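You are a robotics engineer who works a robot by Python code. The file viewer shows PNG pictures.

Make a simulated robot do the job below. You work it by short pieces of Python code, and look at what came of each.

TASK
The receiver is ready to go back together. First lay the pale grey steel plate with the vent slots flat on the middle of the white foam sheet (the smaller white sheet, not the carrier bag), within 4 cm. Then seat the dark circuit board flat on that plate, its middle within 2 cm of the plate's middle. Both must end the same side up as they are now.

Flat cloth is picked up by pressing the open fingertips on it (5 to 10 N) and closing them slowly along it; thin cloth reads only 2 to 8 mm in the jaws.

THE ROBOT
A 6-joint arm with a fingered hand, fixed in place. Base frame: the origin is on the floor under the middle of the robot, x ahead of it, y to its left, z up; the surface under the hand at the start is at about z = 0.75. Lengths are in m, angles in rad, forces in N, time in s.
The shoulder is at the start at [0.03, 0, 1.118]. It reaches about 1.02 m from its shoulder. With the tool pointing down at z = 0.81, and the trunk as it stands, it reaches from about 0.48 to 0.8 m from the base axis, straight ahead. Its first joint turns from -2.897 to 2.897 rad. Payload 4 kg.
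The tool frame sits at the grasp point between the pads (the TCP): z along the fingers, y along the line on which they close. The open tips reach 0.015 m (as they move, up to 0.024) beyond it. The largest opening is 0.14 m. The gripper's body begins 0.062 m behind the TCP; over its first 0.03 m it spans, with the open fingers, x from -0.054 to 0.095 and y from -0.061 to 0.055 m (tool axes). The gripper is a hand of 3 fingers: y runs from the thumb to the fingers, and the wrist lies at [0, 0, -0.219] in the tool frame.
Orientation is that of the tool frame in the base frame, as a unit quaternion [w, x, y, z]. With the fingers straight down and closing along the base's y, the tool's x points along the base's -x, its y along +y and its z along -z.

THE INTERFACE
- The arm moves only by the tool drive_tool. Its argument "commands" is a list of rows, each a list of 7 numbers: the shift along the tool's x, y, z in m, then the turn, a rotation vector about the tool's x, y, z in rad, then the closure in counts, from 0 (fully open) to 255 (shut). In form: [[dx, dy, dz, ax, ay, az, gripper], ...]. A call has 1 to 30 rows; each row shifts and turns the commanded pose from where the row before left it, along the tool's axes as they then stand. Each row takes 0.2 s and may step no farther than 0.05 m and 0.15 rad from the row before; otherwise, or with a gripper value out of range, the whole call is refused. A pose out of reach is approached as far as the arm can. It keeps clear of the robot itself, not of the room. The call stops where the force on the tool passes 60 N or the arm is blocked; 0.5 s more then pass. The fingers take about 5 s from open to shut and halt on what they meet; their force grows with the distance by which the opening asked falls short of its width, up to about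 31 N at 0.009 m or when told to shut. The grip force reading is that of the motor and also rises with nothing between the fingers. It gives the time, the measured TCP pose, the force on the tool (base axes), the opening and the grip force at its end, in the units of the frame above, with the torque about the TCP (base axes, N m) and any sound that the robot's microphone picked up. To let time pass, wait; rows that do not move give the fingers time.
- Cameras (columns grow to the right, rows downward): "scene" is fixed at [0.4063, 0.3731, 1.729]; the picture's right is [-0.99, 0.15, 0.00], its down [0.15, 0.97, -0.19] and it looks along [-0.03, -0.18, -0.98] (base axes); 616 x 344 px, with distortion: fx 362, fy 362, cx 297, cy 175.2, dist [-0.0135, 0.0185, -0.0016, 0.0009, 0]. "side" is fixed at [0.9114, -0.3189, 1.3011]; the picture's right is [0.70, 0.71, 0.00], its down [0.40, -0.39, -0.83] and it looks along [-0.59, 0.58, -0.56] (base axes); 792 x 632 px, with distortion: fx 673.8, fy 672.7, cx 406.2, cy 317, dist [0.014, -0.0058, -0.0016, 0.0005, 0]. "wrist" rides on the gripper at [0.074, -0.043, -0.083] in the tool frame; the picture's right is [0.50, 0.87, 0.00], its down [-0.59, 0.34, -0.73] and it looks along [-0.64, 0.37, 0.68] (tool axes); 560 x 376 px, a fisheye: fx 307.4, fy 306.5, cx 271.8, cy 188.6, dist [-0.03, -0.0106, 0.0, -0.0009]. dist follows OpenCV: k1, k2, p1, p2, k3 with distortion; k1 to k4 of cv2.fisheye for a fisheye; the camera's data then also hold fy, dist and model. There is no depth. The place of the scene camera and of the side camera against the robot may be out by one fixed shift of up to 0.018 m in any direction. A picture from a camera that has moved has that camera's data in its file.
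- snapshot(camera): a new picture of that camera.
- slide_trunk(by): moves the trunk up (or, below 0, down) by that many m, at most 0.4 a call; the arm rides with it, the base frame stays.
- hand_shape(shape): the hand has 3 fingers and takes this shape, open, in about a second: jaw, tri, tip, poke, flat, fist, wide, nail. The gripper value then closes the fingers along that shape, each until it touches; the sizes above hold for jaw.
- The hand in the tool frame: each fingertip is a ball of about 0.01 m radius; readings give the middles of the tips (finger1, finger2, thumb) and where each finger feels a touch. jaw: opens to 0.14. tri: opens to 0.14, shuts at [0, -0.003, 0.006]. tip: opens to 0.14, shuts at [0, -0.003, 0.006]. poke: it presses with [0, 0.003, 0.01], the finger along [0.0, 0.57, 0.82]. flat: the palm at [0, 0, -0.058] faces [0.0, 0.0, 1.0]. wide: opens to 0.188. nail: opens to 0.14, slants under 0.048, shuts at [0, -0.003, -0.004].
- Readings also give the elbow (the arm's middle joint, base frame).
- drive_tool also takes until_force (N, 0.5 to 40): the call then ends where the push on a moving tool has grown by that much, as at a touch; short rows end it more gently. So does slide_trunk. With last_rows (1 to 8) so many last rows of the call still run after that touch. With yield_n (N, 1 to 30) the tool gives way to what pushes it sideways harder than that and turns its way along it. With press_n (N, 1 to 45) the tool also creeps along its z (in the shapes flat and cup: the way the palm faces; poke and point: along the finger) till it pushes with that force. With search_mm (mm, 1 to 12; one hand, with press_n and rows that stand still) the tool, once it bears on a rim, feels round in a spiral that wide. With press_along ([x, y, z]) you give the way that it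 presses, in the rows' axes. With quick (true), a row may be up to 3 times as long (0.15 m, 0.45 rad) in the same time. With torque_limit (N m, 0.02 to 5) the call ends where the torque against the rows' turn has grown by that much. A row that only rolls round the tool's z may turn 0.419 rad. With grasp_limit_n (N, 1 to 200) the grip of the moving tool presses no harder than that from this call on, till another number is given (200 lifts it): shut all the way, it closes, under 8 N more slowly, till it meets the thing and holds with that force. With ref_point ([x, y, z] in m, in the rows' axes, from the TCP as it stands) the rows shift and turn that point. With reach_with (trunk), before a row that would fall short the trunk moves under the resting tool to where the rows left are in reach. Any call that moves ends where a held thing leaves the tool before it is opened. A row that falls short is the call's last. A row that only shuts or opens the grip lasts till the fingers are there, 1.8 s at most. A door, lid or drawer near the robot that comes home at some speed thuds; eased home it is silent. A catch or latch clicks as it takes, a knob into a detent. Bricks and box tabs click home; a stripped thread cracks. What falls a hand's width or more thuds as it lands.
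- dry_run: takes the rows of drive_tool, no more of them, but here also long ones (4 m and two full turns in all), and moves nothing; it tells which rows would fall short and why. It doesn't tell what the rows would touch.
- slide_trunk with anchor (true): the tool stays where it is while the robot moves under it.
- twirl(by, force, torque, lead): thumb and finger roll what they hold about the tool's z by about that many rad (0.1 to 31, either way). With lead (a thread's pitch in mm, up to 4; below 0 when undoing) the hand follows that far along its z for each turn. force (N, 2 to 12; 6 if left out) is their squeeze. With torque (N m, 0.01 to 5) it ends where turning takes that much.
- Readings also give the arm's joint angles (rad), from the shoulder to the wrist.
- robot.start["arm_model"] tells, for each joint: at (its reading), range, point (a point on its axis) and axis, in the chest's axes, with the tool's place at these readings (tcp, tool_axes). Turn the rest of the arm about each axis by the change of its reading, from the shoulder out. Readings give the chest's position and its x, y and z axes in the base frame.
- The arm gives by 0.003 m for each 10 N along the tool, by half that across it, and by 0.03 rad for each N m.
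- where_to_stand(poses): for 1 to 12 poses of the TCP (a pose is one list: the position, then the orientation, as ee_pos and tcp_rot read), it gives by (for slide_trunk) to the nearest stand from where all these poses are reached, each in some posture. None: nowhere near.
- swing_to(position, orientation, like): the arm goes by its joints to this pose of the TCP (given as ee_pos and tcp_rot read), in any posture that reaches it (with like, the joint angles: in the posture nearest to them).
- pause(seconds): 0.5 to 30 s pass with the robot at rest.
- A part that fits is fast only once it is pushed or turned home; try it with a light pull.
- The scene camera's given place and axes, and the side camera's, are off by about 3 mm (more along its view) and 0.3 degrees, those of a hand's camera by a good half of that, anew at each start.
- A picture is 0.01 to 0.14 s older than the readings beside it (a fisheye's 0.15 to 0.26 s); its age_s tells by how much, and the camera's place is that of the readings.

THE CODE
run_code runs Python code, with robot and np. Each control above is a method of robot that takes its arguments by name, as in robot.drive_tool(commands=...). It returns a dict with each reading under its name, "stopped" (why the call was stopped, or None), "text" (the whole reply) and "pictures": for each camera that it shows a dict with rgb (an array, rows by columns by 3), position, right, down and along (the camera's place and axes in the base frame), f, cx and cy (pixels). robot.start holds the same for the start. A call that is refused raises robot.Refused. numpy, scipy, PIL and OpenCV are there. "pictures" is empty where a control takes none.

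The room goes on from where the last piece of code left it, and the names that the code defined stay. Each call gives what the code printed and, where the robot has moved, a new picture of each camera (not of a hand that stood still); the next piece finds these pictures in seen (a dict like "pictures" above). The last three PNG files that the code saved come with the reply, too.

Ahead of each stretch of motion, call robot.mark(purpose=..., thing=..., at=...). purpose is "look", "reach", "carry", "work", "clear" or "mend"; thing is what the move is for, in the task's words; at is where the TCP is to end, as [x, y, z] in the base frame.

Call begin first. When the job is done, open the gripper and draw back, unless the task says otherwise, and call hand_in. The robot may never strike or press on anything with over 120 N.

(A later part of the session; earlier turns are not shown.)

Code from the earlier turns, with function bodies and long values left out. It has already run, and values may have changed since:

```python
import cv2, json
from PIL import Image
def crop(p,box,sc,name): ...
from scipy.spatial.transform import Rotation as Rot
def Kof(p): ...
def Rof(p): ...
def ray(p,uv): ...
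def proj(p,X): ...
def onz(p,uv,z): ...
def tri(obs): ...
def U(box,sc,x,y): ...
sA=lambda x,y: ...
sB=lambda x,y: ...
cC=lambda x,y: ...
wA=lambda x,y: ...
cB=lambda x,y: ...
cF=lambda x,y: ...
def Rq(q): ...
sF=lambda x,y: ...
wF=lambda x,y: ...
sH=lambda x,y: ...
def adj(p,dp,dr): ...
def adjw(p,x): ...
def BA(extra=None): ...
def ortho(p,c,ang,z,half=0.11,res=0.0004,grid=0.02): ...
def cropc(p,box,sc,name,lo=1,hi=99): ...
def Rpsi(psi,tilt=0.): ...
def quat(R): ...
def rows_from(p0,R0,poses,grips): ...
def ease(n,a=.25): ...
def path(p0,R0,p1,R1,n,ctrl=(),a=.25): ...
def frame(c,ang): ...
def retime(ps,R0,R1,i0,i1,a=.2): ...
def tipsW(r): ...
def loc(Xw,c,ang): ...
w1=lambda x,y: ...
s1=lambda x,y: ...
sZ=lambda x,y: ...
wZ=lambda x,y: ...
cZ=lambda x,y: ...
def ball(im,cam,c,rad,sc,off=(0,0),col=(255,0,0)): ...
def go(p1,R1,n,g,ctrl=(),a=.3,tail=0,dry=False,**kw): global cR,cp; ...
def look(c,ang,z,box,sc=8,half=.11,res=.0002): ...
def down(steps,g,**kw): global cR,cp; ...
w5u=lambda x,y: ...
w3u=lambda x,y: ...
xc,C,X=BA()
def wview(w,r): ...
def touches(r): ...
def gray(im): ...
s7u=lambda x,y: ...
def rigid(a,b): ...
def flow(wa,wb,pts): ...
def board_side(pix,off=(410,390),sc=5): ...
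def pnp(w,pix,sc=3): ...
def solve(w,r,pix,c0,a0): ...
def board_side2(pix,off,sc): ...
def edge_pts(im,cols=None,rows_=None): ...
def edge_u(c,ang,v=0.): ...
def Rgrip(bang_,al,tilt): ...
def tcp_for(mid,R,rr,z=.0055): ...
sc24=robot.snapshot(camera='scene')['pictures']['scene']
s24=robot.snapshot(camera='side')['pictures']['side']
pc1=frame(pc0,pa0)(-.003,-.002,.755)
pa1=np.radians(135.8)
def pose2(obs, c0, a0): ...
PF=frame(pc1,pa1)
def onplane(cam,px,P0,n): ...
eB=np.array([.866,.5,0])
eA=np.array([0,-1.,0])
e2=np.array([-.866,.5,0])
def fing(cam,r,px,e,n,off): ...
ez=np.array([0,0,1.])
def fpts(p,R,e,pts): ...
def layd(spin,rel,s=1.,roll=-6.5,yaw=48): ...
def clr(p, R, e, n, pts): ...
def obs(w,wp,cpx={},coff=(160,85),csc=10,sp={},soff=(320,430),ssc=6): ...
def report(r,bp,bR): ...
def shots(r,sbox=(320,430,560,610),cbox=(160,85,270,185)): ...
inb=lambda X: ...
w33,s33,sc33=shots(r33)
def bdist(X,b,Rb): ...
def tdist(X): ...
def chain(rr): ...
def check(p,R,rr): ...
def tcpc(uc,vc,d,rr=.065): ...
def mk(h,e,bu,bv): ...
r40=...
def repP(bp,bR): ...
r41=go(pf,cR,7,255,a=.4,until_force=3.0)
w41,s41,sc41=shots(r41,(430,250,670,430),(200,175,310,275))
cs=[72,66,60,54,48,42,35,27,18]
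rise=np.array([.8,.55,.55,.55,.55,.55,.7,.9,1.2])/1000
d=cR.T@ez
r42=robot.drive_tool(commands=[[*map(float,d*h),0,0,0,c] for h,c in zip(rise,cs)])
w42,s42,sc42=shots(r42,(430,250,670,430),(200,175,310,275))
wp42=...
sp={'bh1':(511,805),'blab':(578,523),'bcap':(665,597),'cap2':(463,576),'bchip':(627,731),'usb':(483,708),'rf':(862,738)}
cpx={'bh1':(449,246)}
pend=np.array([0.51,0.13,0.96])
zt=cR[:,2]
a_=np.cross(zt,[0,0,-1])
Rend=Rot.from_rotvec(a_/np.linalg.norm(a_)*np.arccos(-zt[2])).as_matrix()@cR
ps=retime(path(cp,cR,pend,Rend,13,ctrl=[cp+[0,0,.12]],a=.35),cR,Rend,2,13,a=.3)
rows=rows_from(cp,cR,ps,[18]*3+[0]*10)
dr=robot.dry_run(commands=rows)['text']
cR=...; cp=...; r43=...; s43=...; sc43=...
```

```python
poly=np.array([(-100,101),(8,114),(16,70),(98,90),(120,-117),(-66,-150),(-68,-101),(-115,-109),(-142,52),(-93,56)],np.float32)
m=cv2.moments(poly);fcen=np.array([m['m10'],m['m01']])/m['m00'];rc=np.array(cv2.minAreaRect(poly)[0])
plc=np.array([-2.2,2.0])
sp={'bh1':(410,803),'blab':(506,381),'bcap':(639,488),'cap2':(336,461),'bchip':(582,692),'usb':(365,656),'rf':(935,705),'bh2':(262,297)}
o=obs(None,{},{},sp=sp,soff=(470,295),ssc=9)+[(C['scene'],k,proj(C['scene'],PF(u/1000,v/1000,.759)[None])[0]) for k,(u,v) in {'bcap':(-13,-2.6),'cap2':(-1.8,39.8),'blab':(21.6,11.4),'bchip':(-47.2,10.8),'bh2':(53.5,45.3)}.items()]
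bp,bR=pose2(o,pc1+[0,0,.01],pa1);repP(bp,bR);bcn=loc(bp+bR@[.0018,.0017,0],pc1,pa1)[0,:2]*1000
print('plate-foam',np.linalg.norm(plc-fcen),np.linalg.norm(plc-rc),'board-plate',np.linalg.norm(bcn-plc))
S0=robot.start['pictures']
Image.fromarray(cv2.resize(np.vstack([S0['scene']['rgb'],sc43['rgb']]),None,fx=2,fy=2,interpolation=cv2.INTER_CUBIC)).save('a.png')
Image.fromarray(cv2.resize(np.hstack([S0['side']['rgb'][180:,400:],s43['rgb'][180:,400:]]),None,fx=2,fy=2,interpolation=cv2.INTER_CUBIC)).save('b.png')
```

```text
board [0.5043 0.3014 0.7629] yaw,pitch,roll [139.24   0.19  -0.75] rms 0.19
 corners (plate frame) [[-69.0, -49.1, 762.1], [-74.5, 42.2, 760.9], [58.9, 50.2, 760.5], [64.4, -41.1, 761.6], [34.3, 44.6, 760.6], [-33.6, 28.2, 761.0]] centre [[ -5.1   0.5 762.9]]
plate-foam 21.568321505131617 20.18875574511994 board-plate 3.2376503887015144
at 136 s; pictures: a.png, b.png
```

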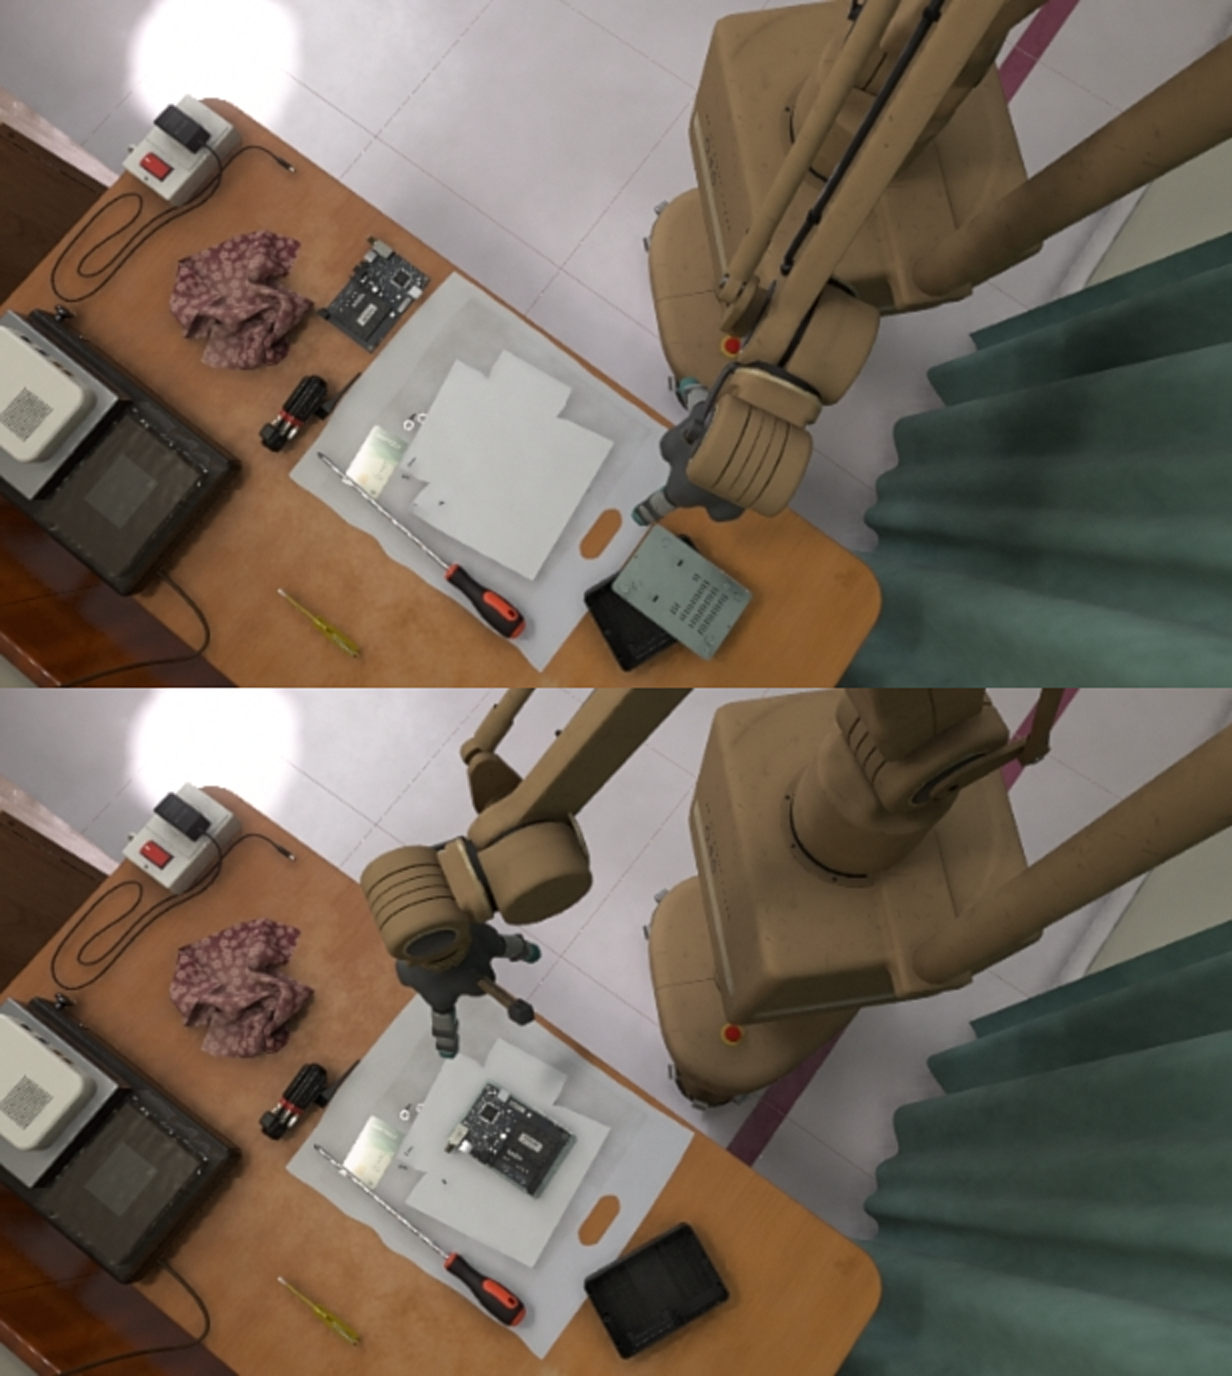

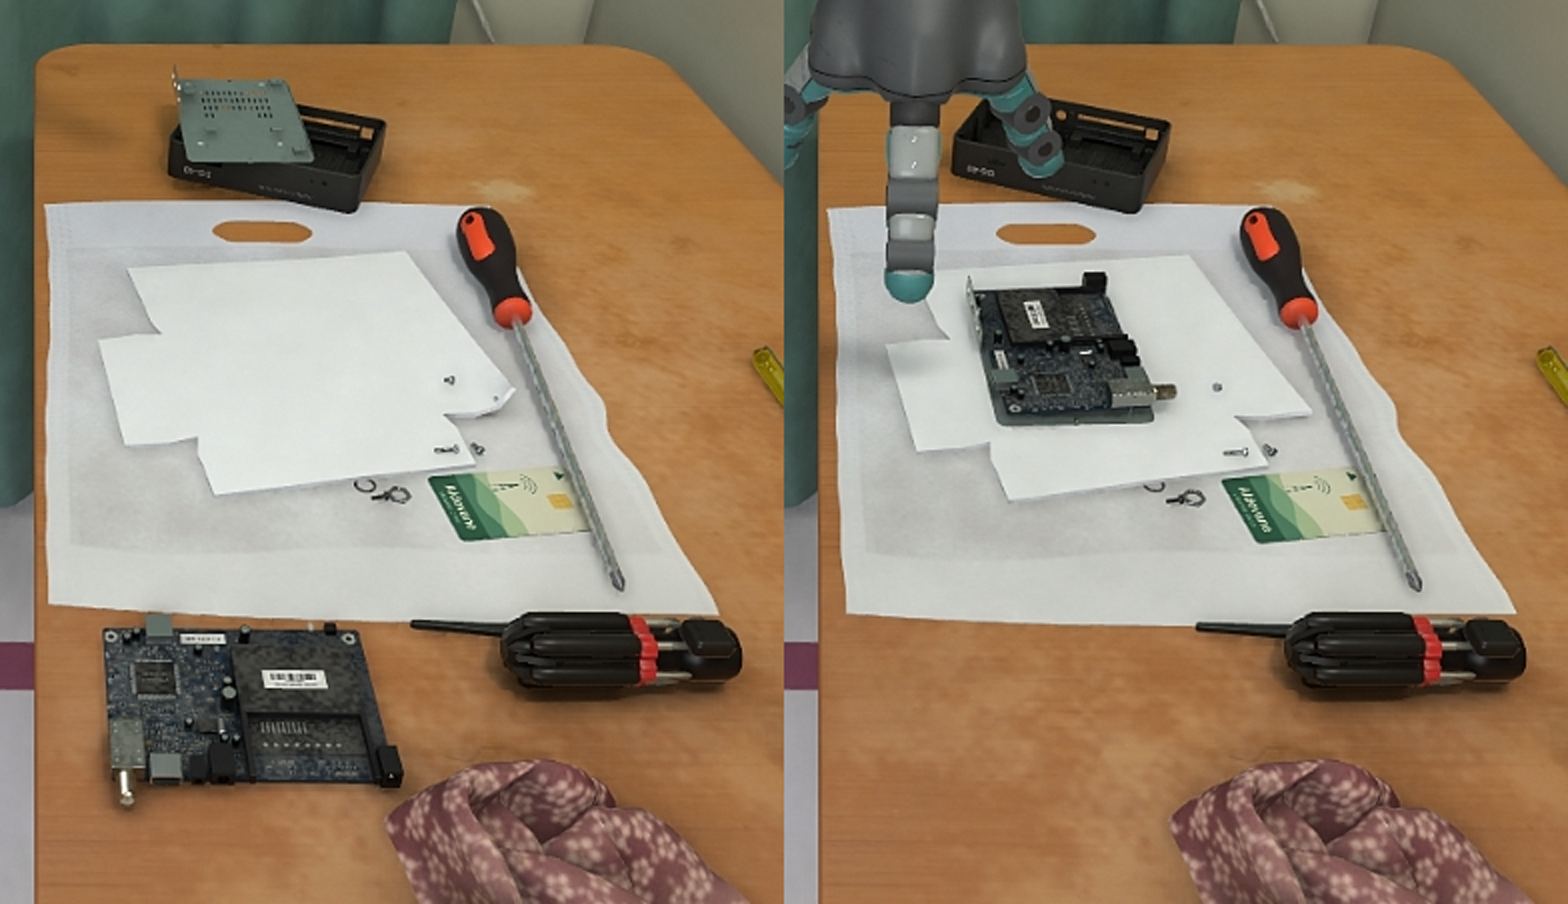

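```python
box=(600,350,710,425)
ims=[np.array(Image.fromarray(p['rgb']).crop(box).resize((660,450),Image.BICUBIC)) for p in (S0['side'],s24,s41,s43)]
Image.fromarray(np.vstack([np.hstack(ims[:2]),np.hstack(ims[2:])])).save('a.png')
def hp(p):
    g=cv2.cvtColor(p['rgb'],cv2.COLOR_RGB2GRAY).astype(np.float32);return cv2.GaussianBlur(g,(0,0),.9)-cv2.GaussianBlur(g,(0,0),5)
Image.fromarray(cv2.resize(np.clip(128+6*(hp(s43)-hp(s33)),0,255).astype(np.uint8),None,fx=2,fy=2)).save('b.png')
Image.fromarray(cv2.resize(np.clip(128+8*(hp(sc43)-hp(sc33)),0,255).astype(np.uint8),None,fx=2.5,fy=2.5)).save('c.png')
```

```text
at 136 s; pictures: a.png, b.png, c.png
```

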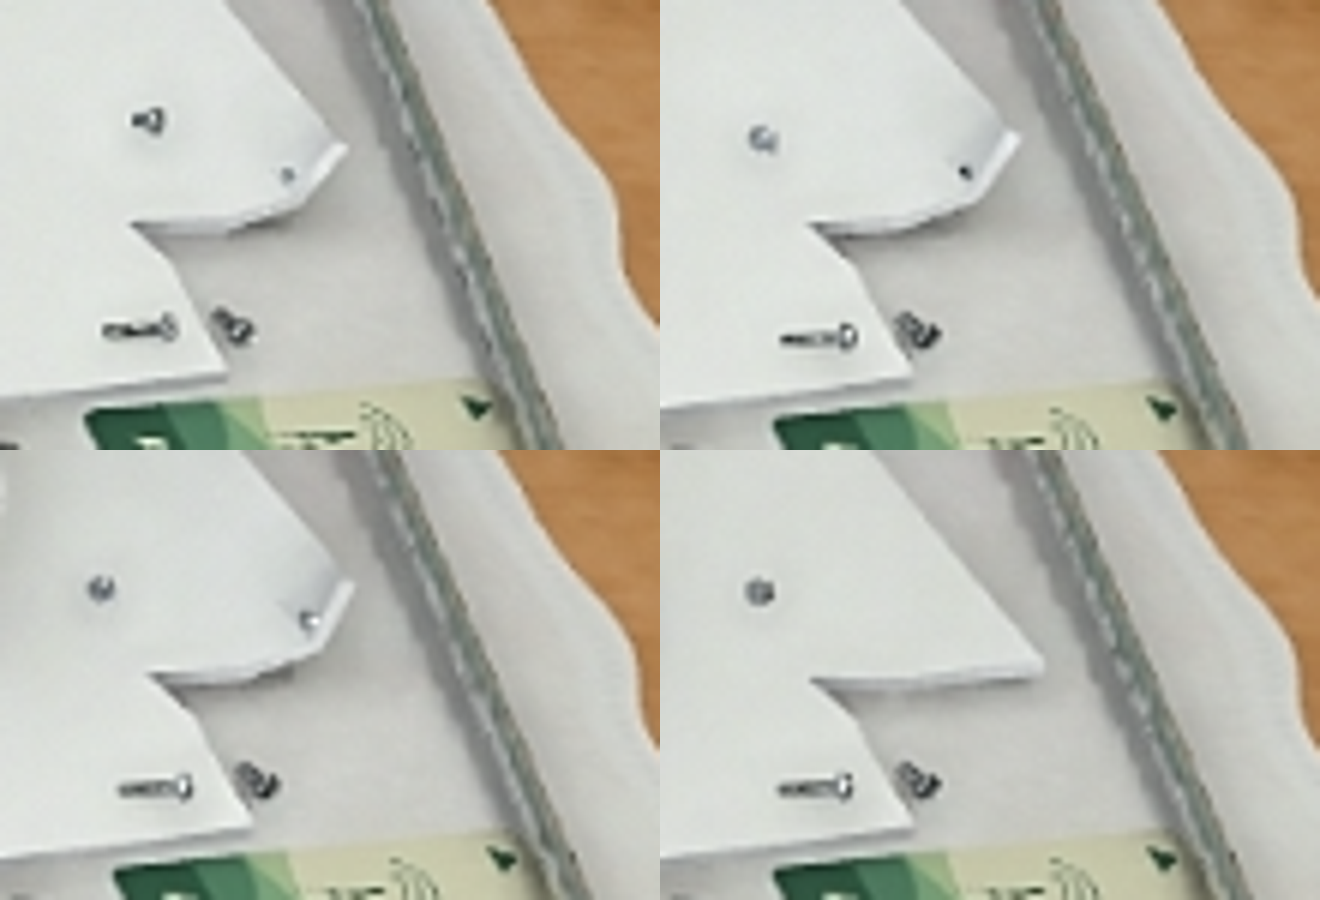

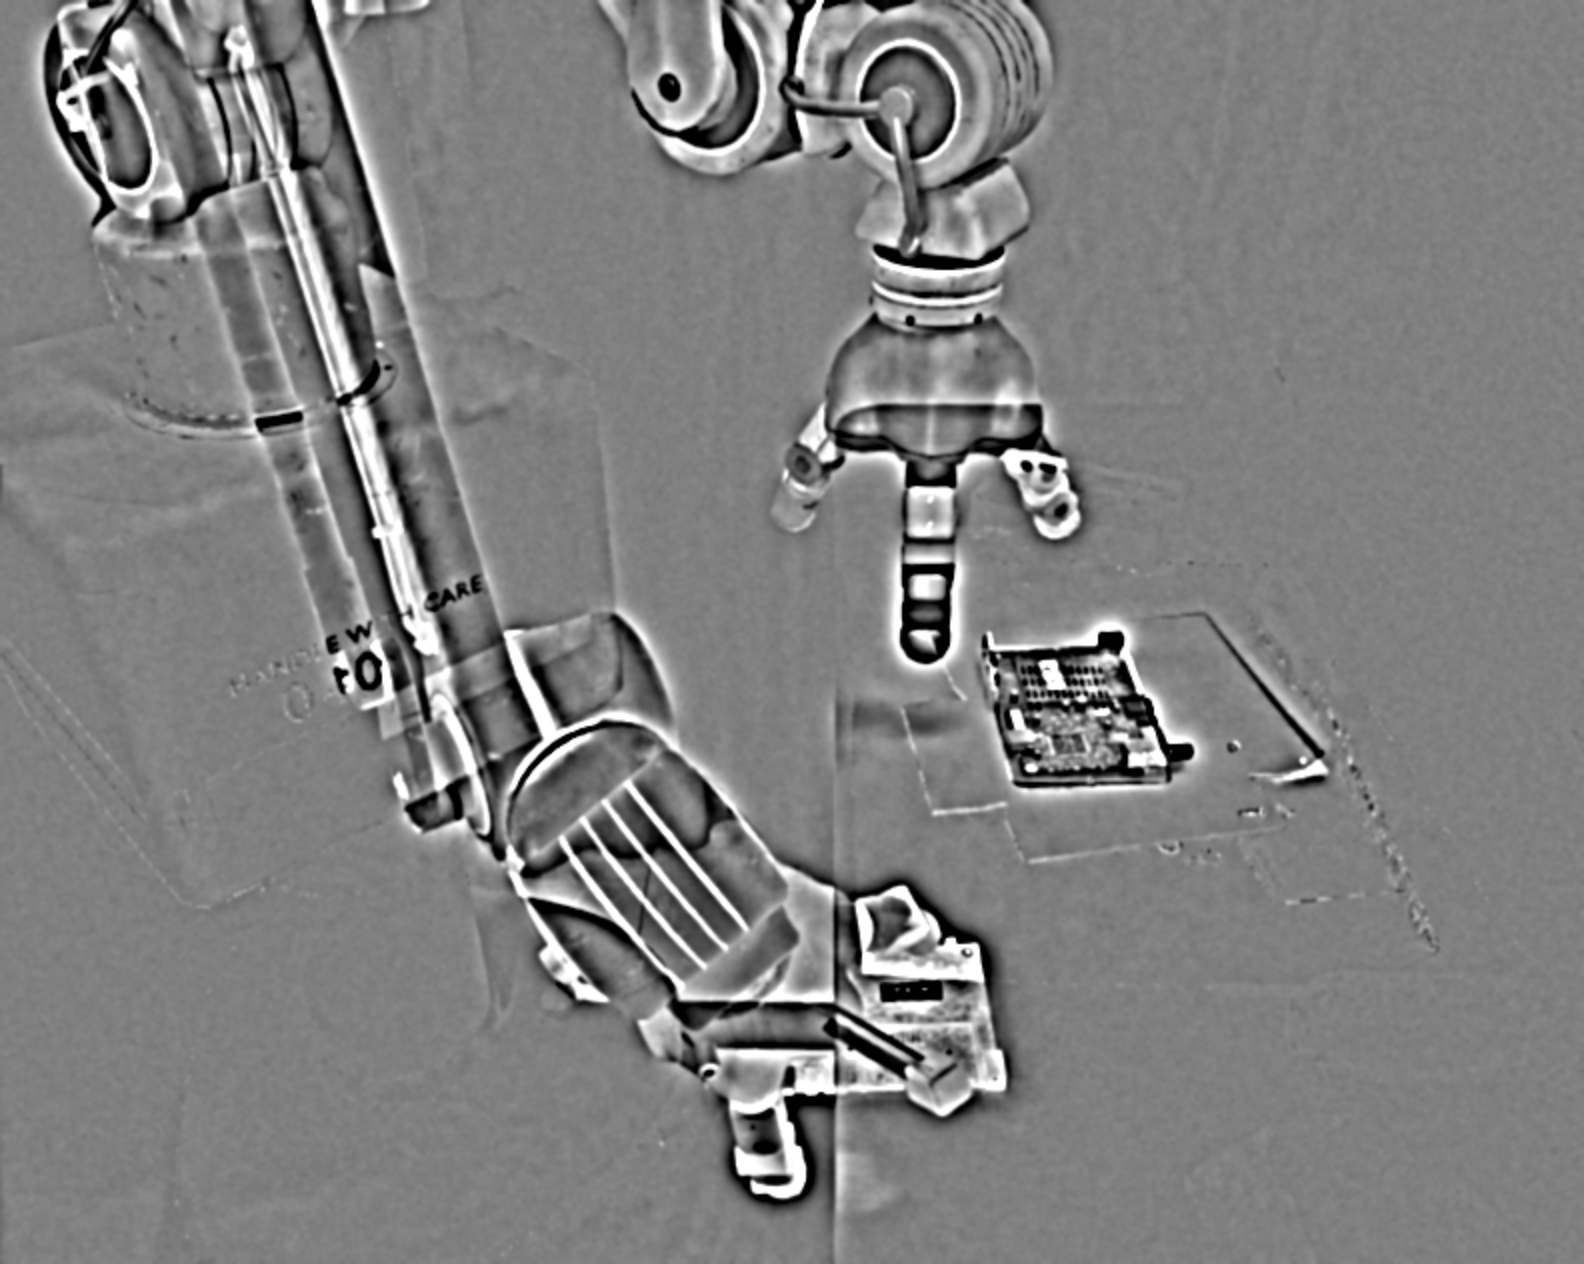

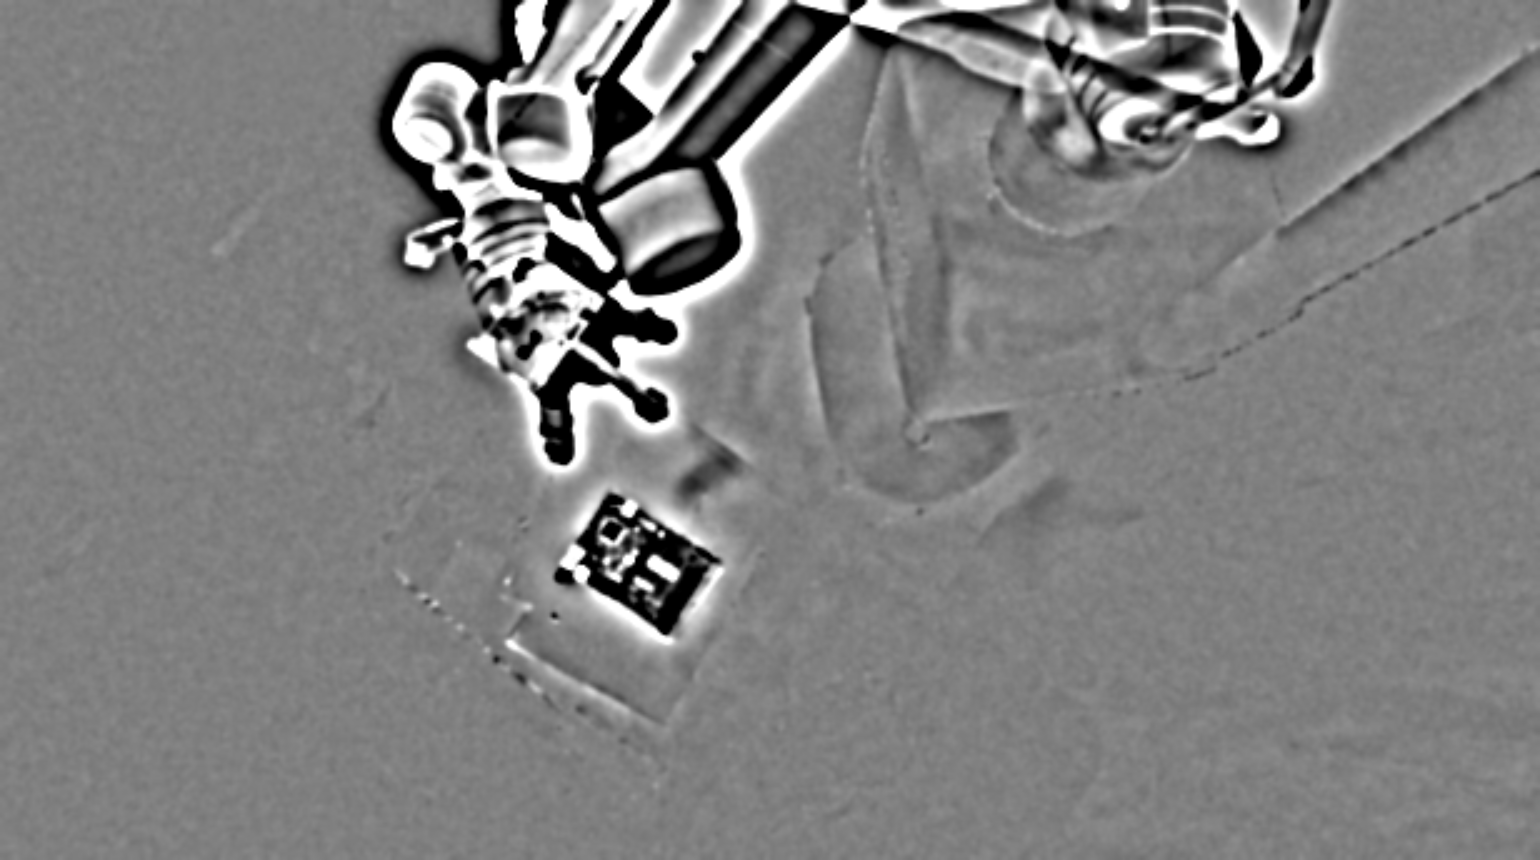

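```python
def avg(k,n=6): return np.mean([robot.snapshot(camera=k)['pictures'][k]['rgb'] for _ in range(n)],0).astype(np.uint8)
sa,ca=avg('side'),avg('scene')
cr=lambda a,box:np.array(Image.fromarray(a).crop(box).resize((400,400),Image.BICUBIC))
top=np.hstack([cr(a,(305,546,355,596)) for a in (S0['side']['rgb'],s33['rgb'],s41['rgb'],sa)])
bot=np.hstack([cr(a,(348,184,388,224)) for a in (sc24['rgb'],sc33['rgb'],sc41['rgb'],ca)])
Image.fromarray(np.vstack([top,bot])).save('a.png')
Image.fromarray(cv2.resize(np.clip(128+10*(hp(s42)-hp(s41)),0,255).astype(np.uint8),None,fx=2,fy=2)).save('b.png')
Image.fromarray(cv2.resize(np.clip(128+12*(hp(sc42)-hp(sc41)),0,255).astype(np.uint8),None,fx=2.5,fy=2.5)).save('c.png')
print([r.get('sound') for r in (r40,r41,r42,r43)])
```

```text
[None, None, None, None]
at 136 s; pictures: a.png, b.png, c.png
```

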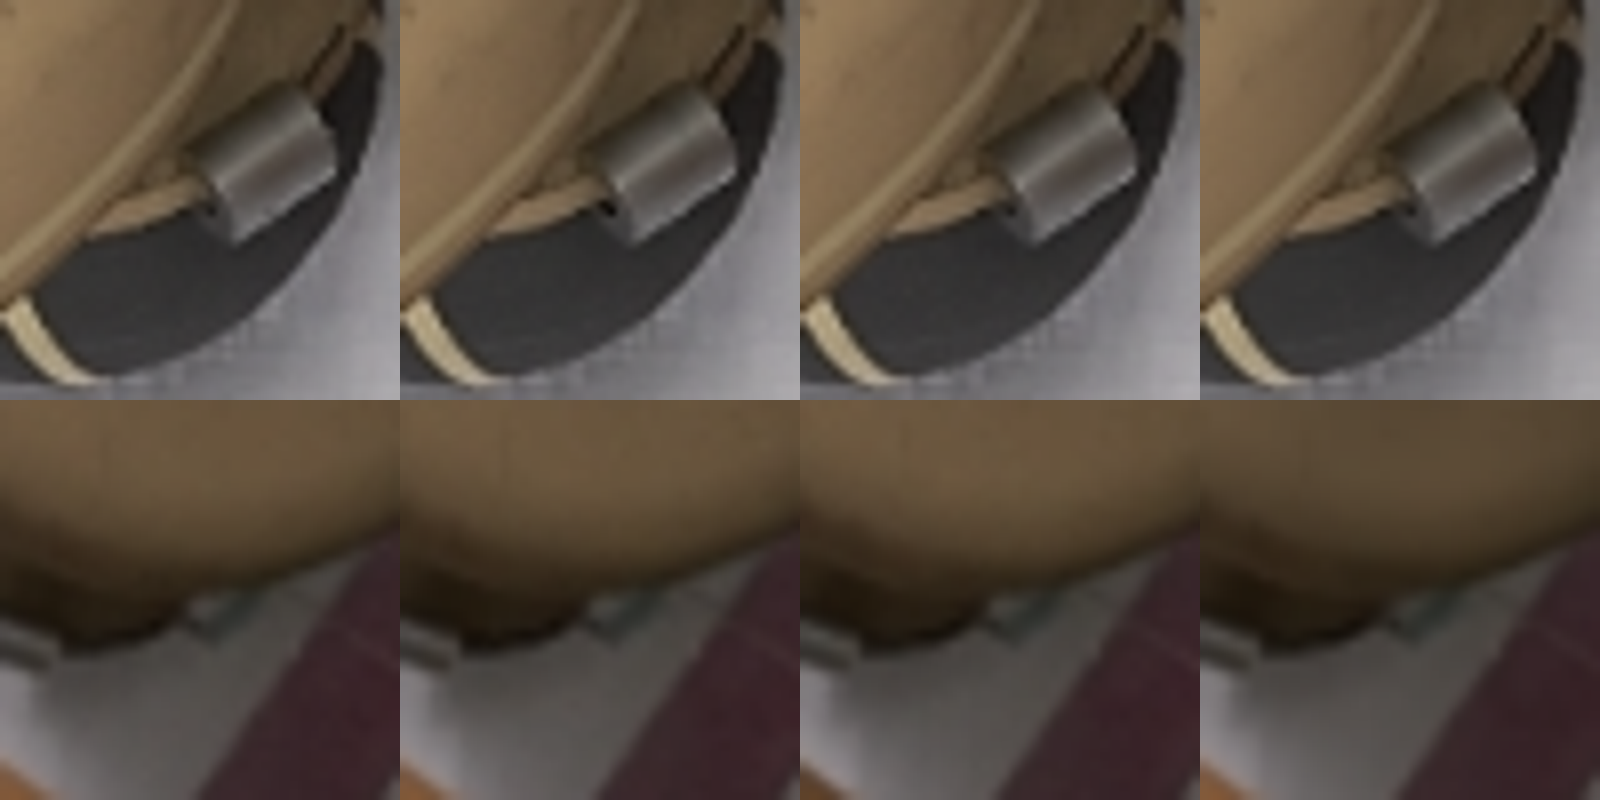

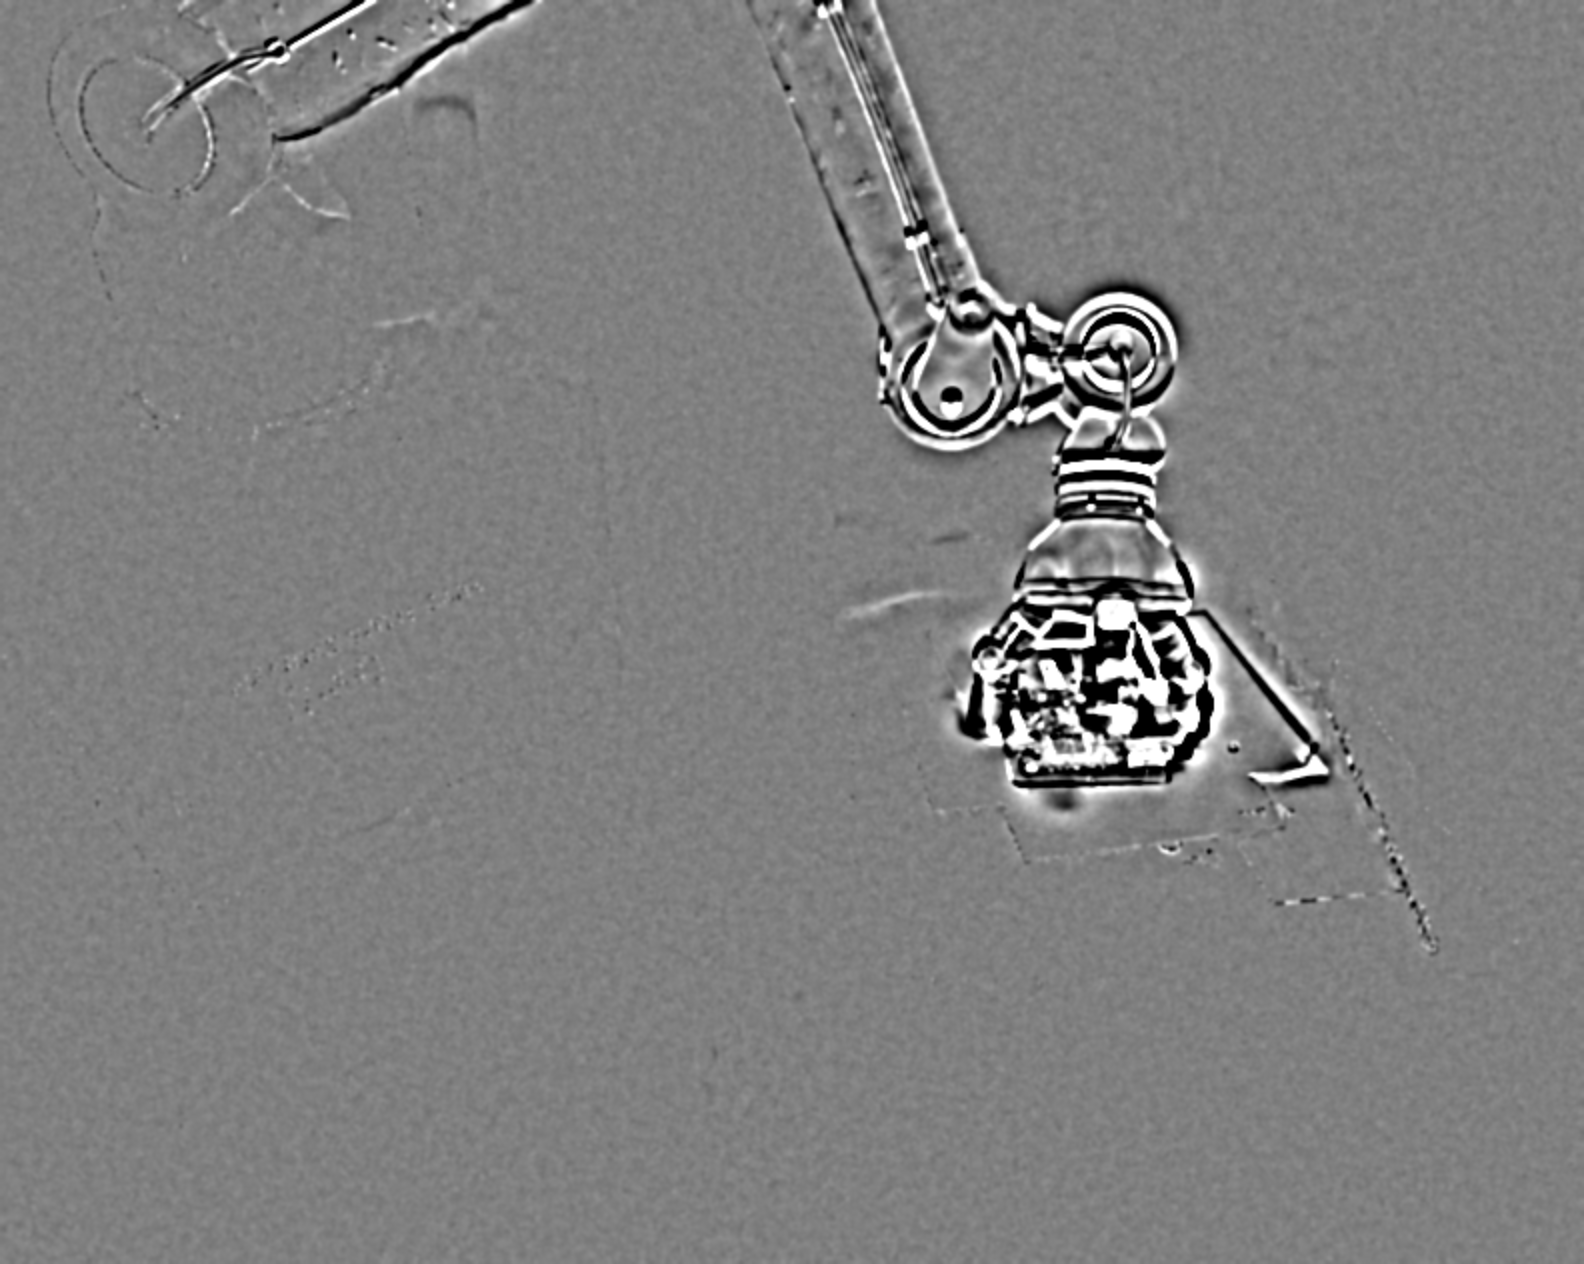

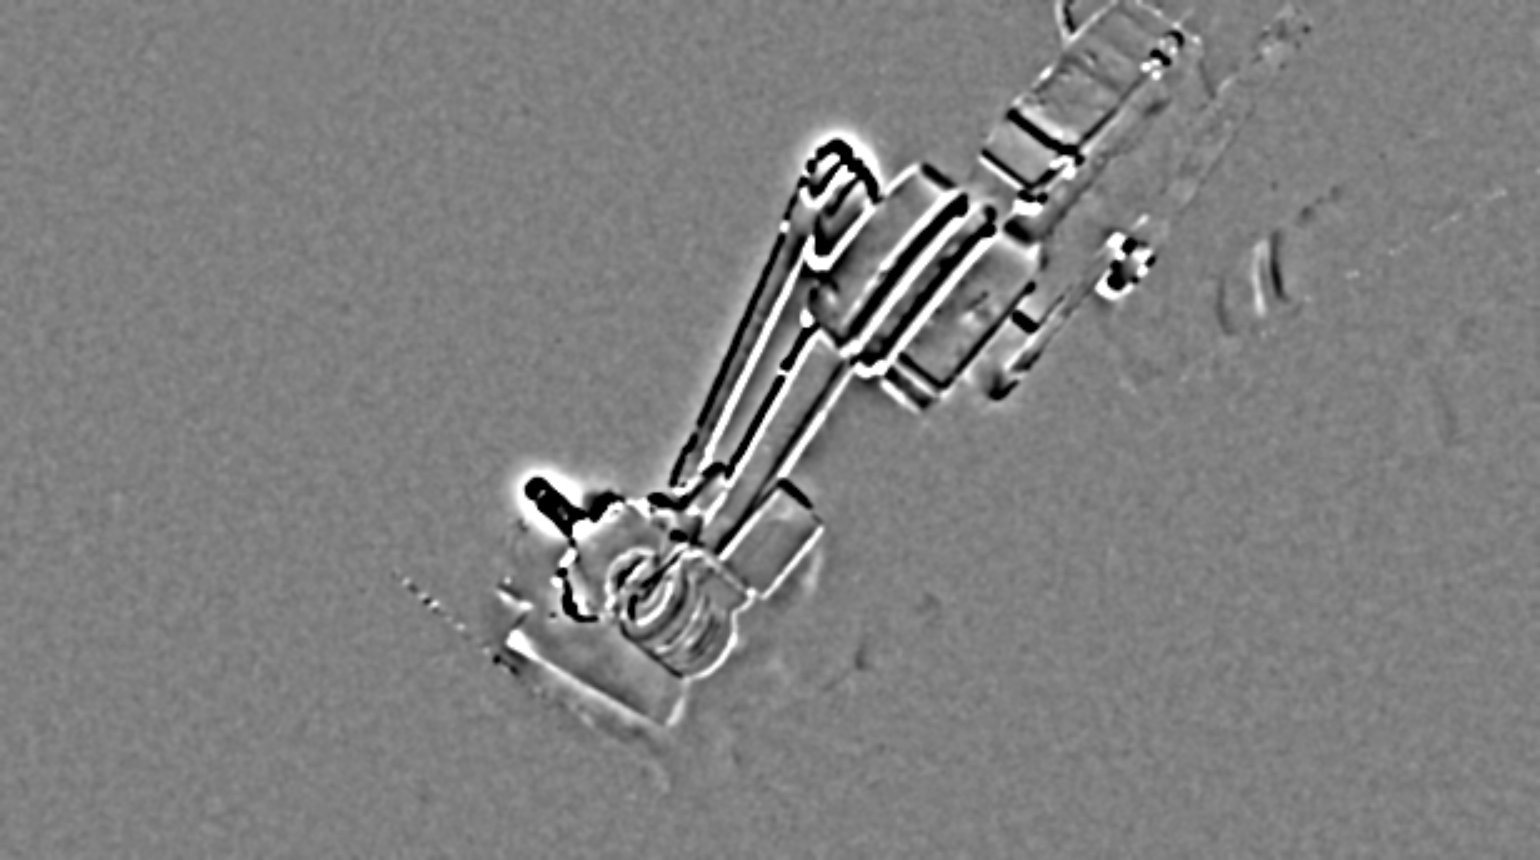

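Request:
hand_in()

```text
Handed in.
```

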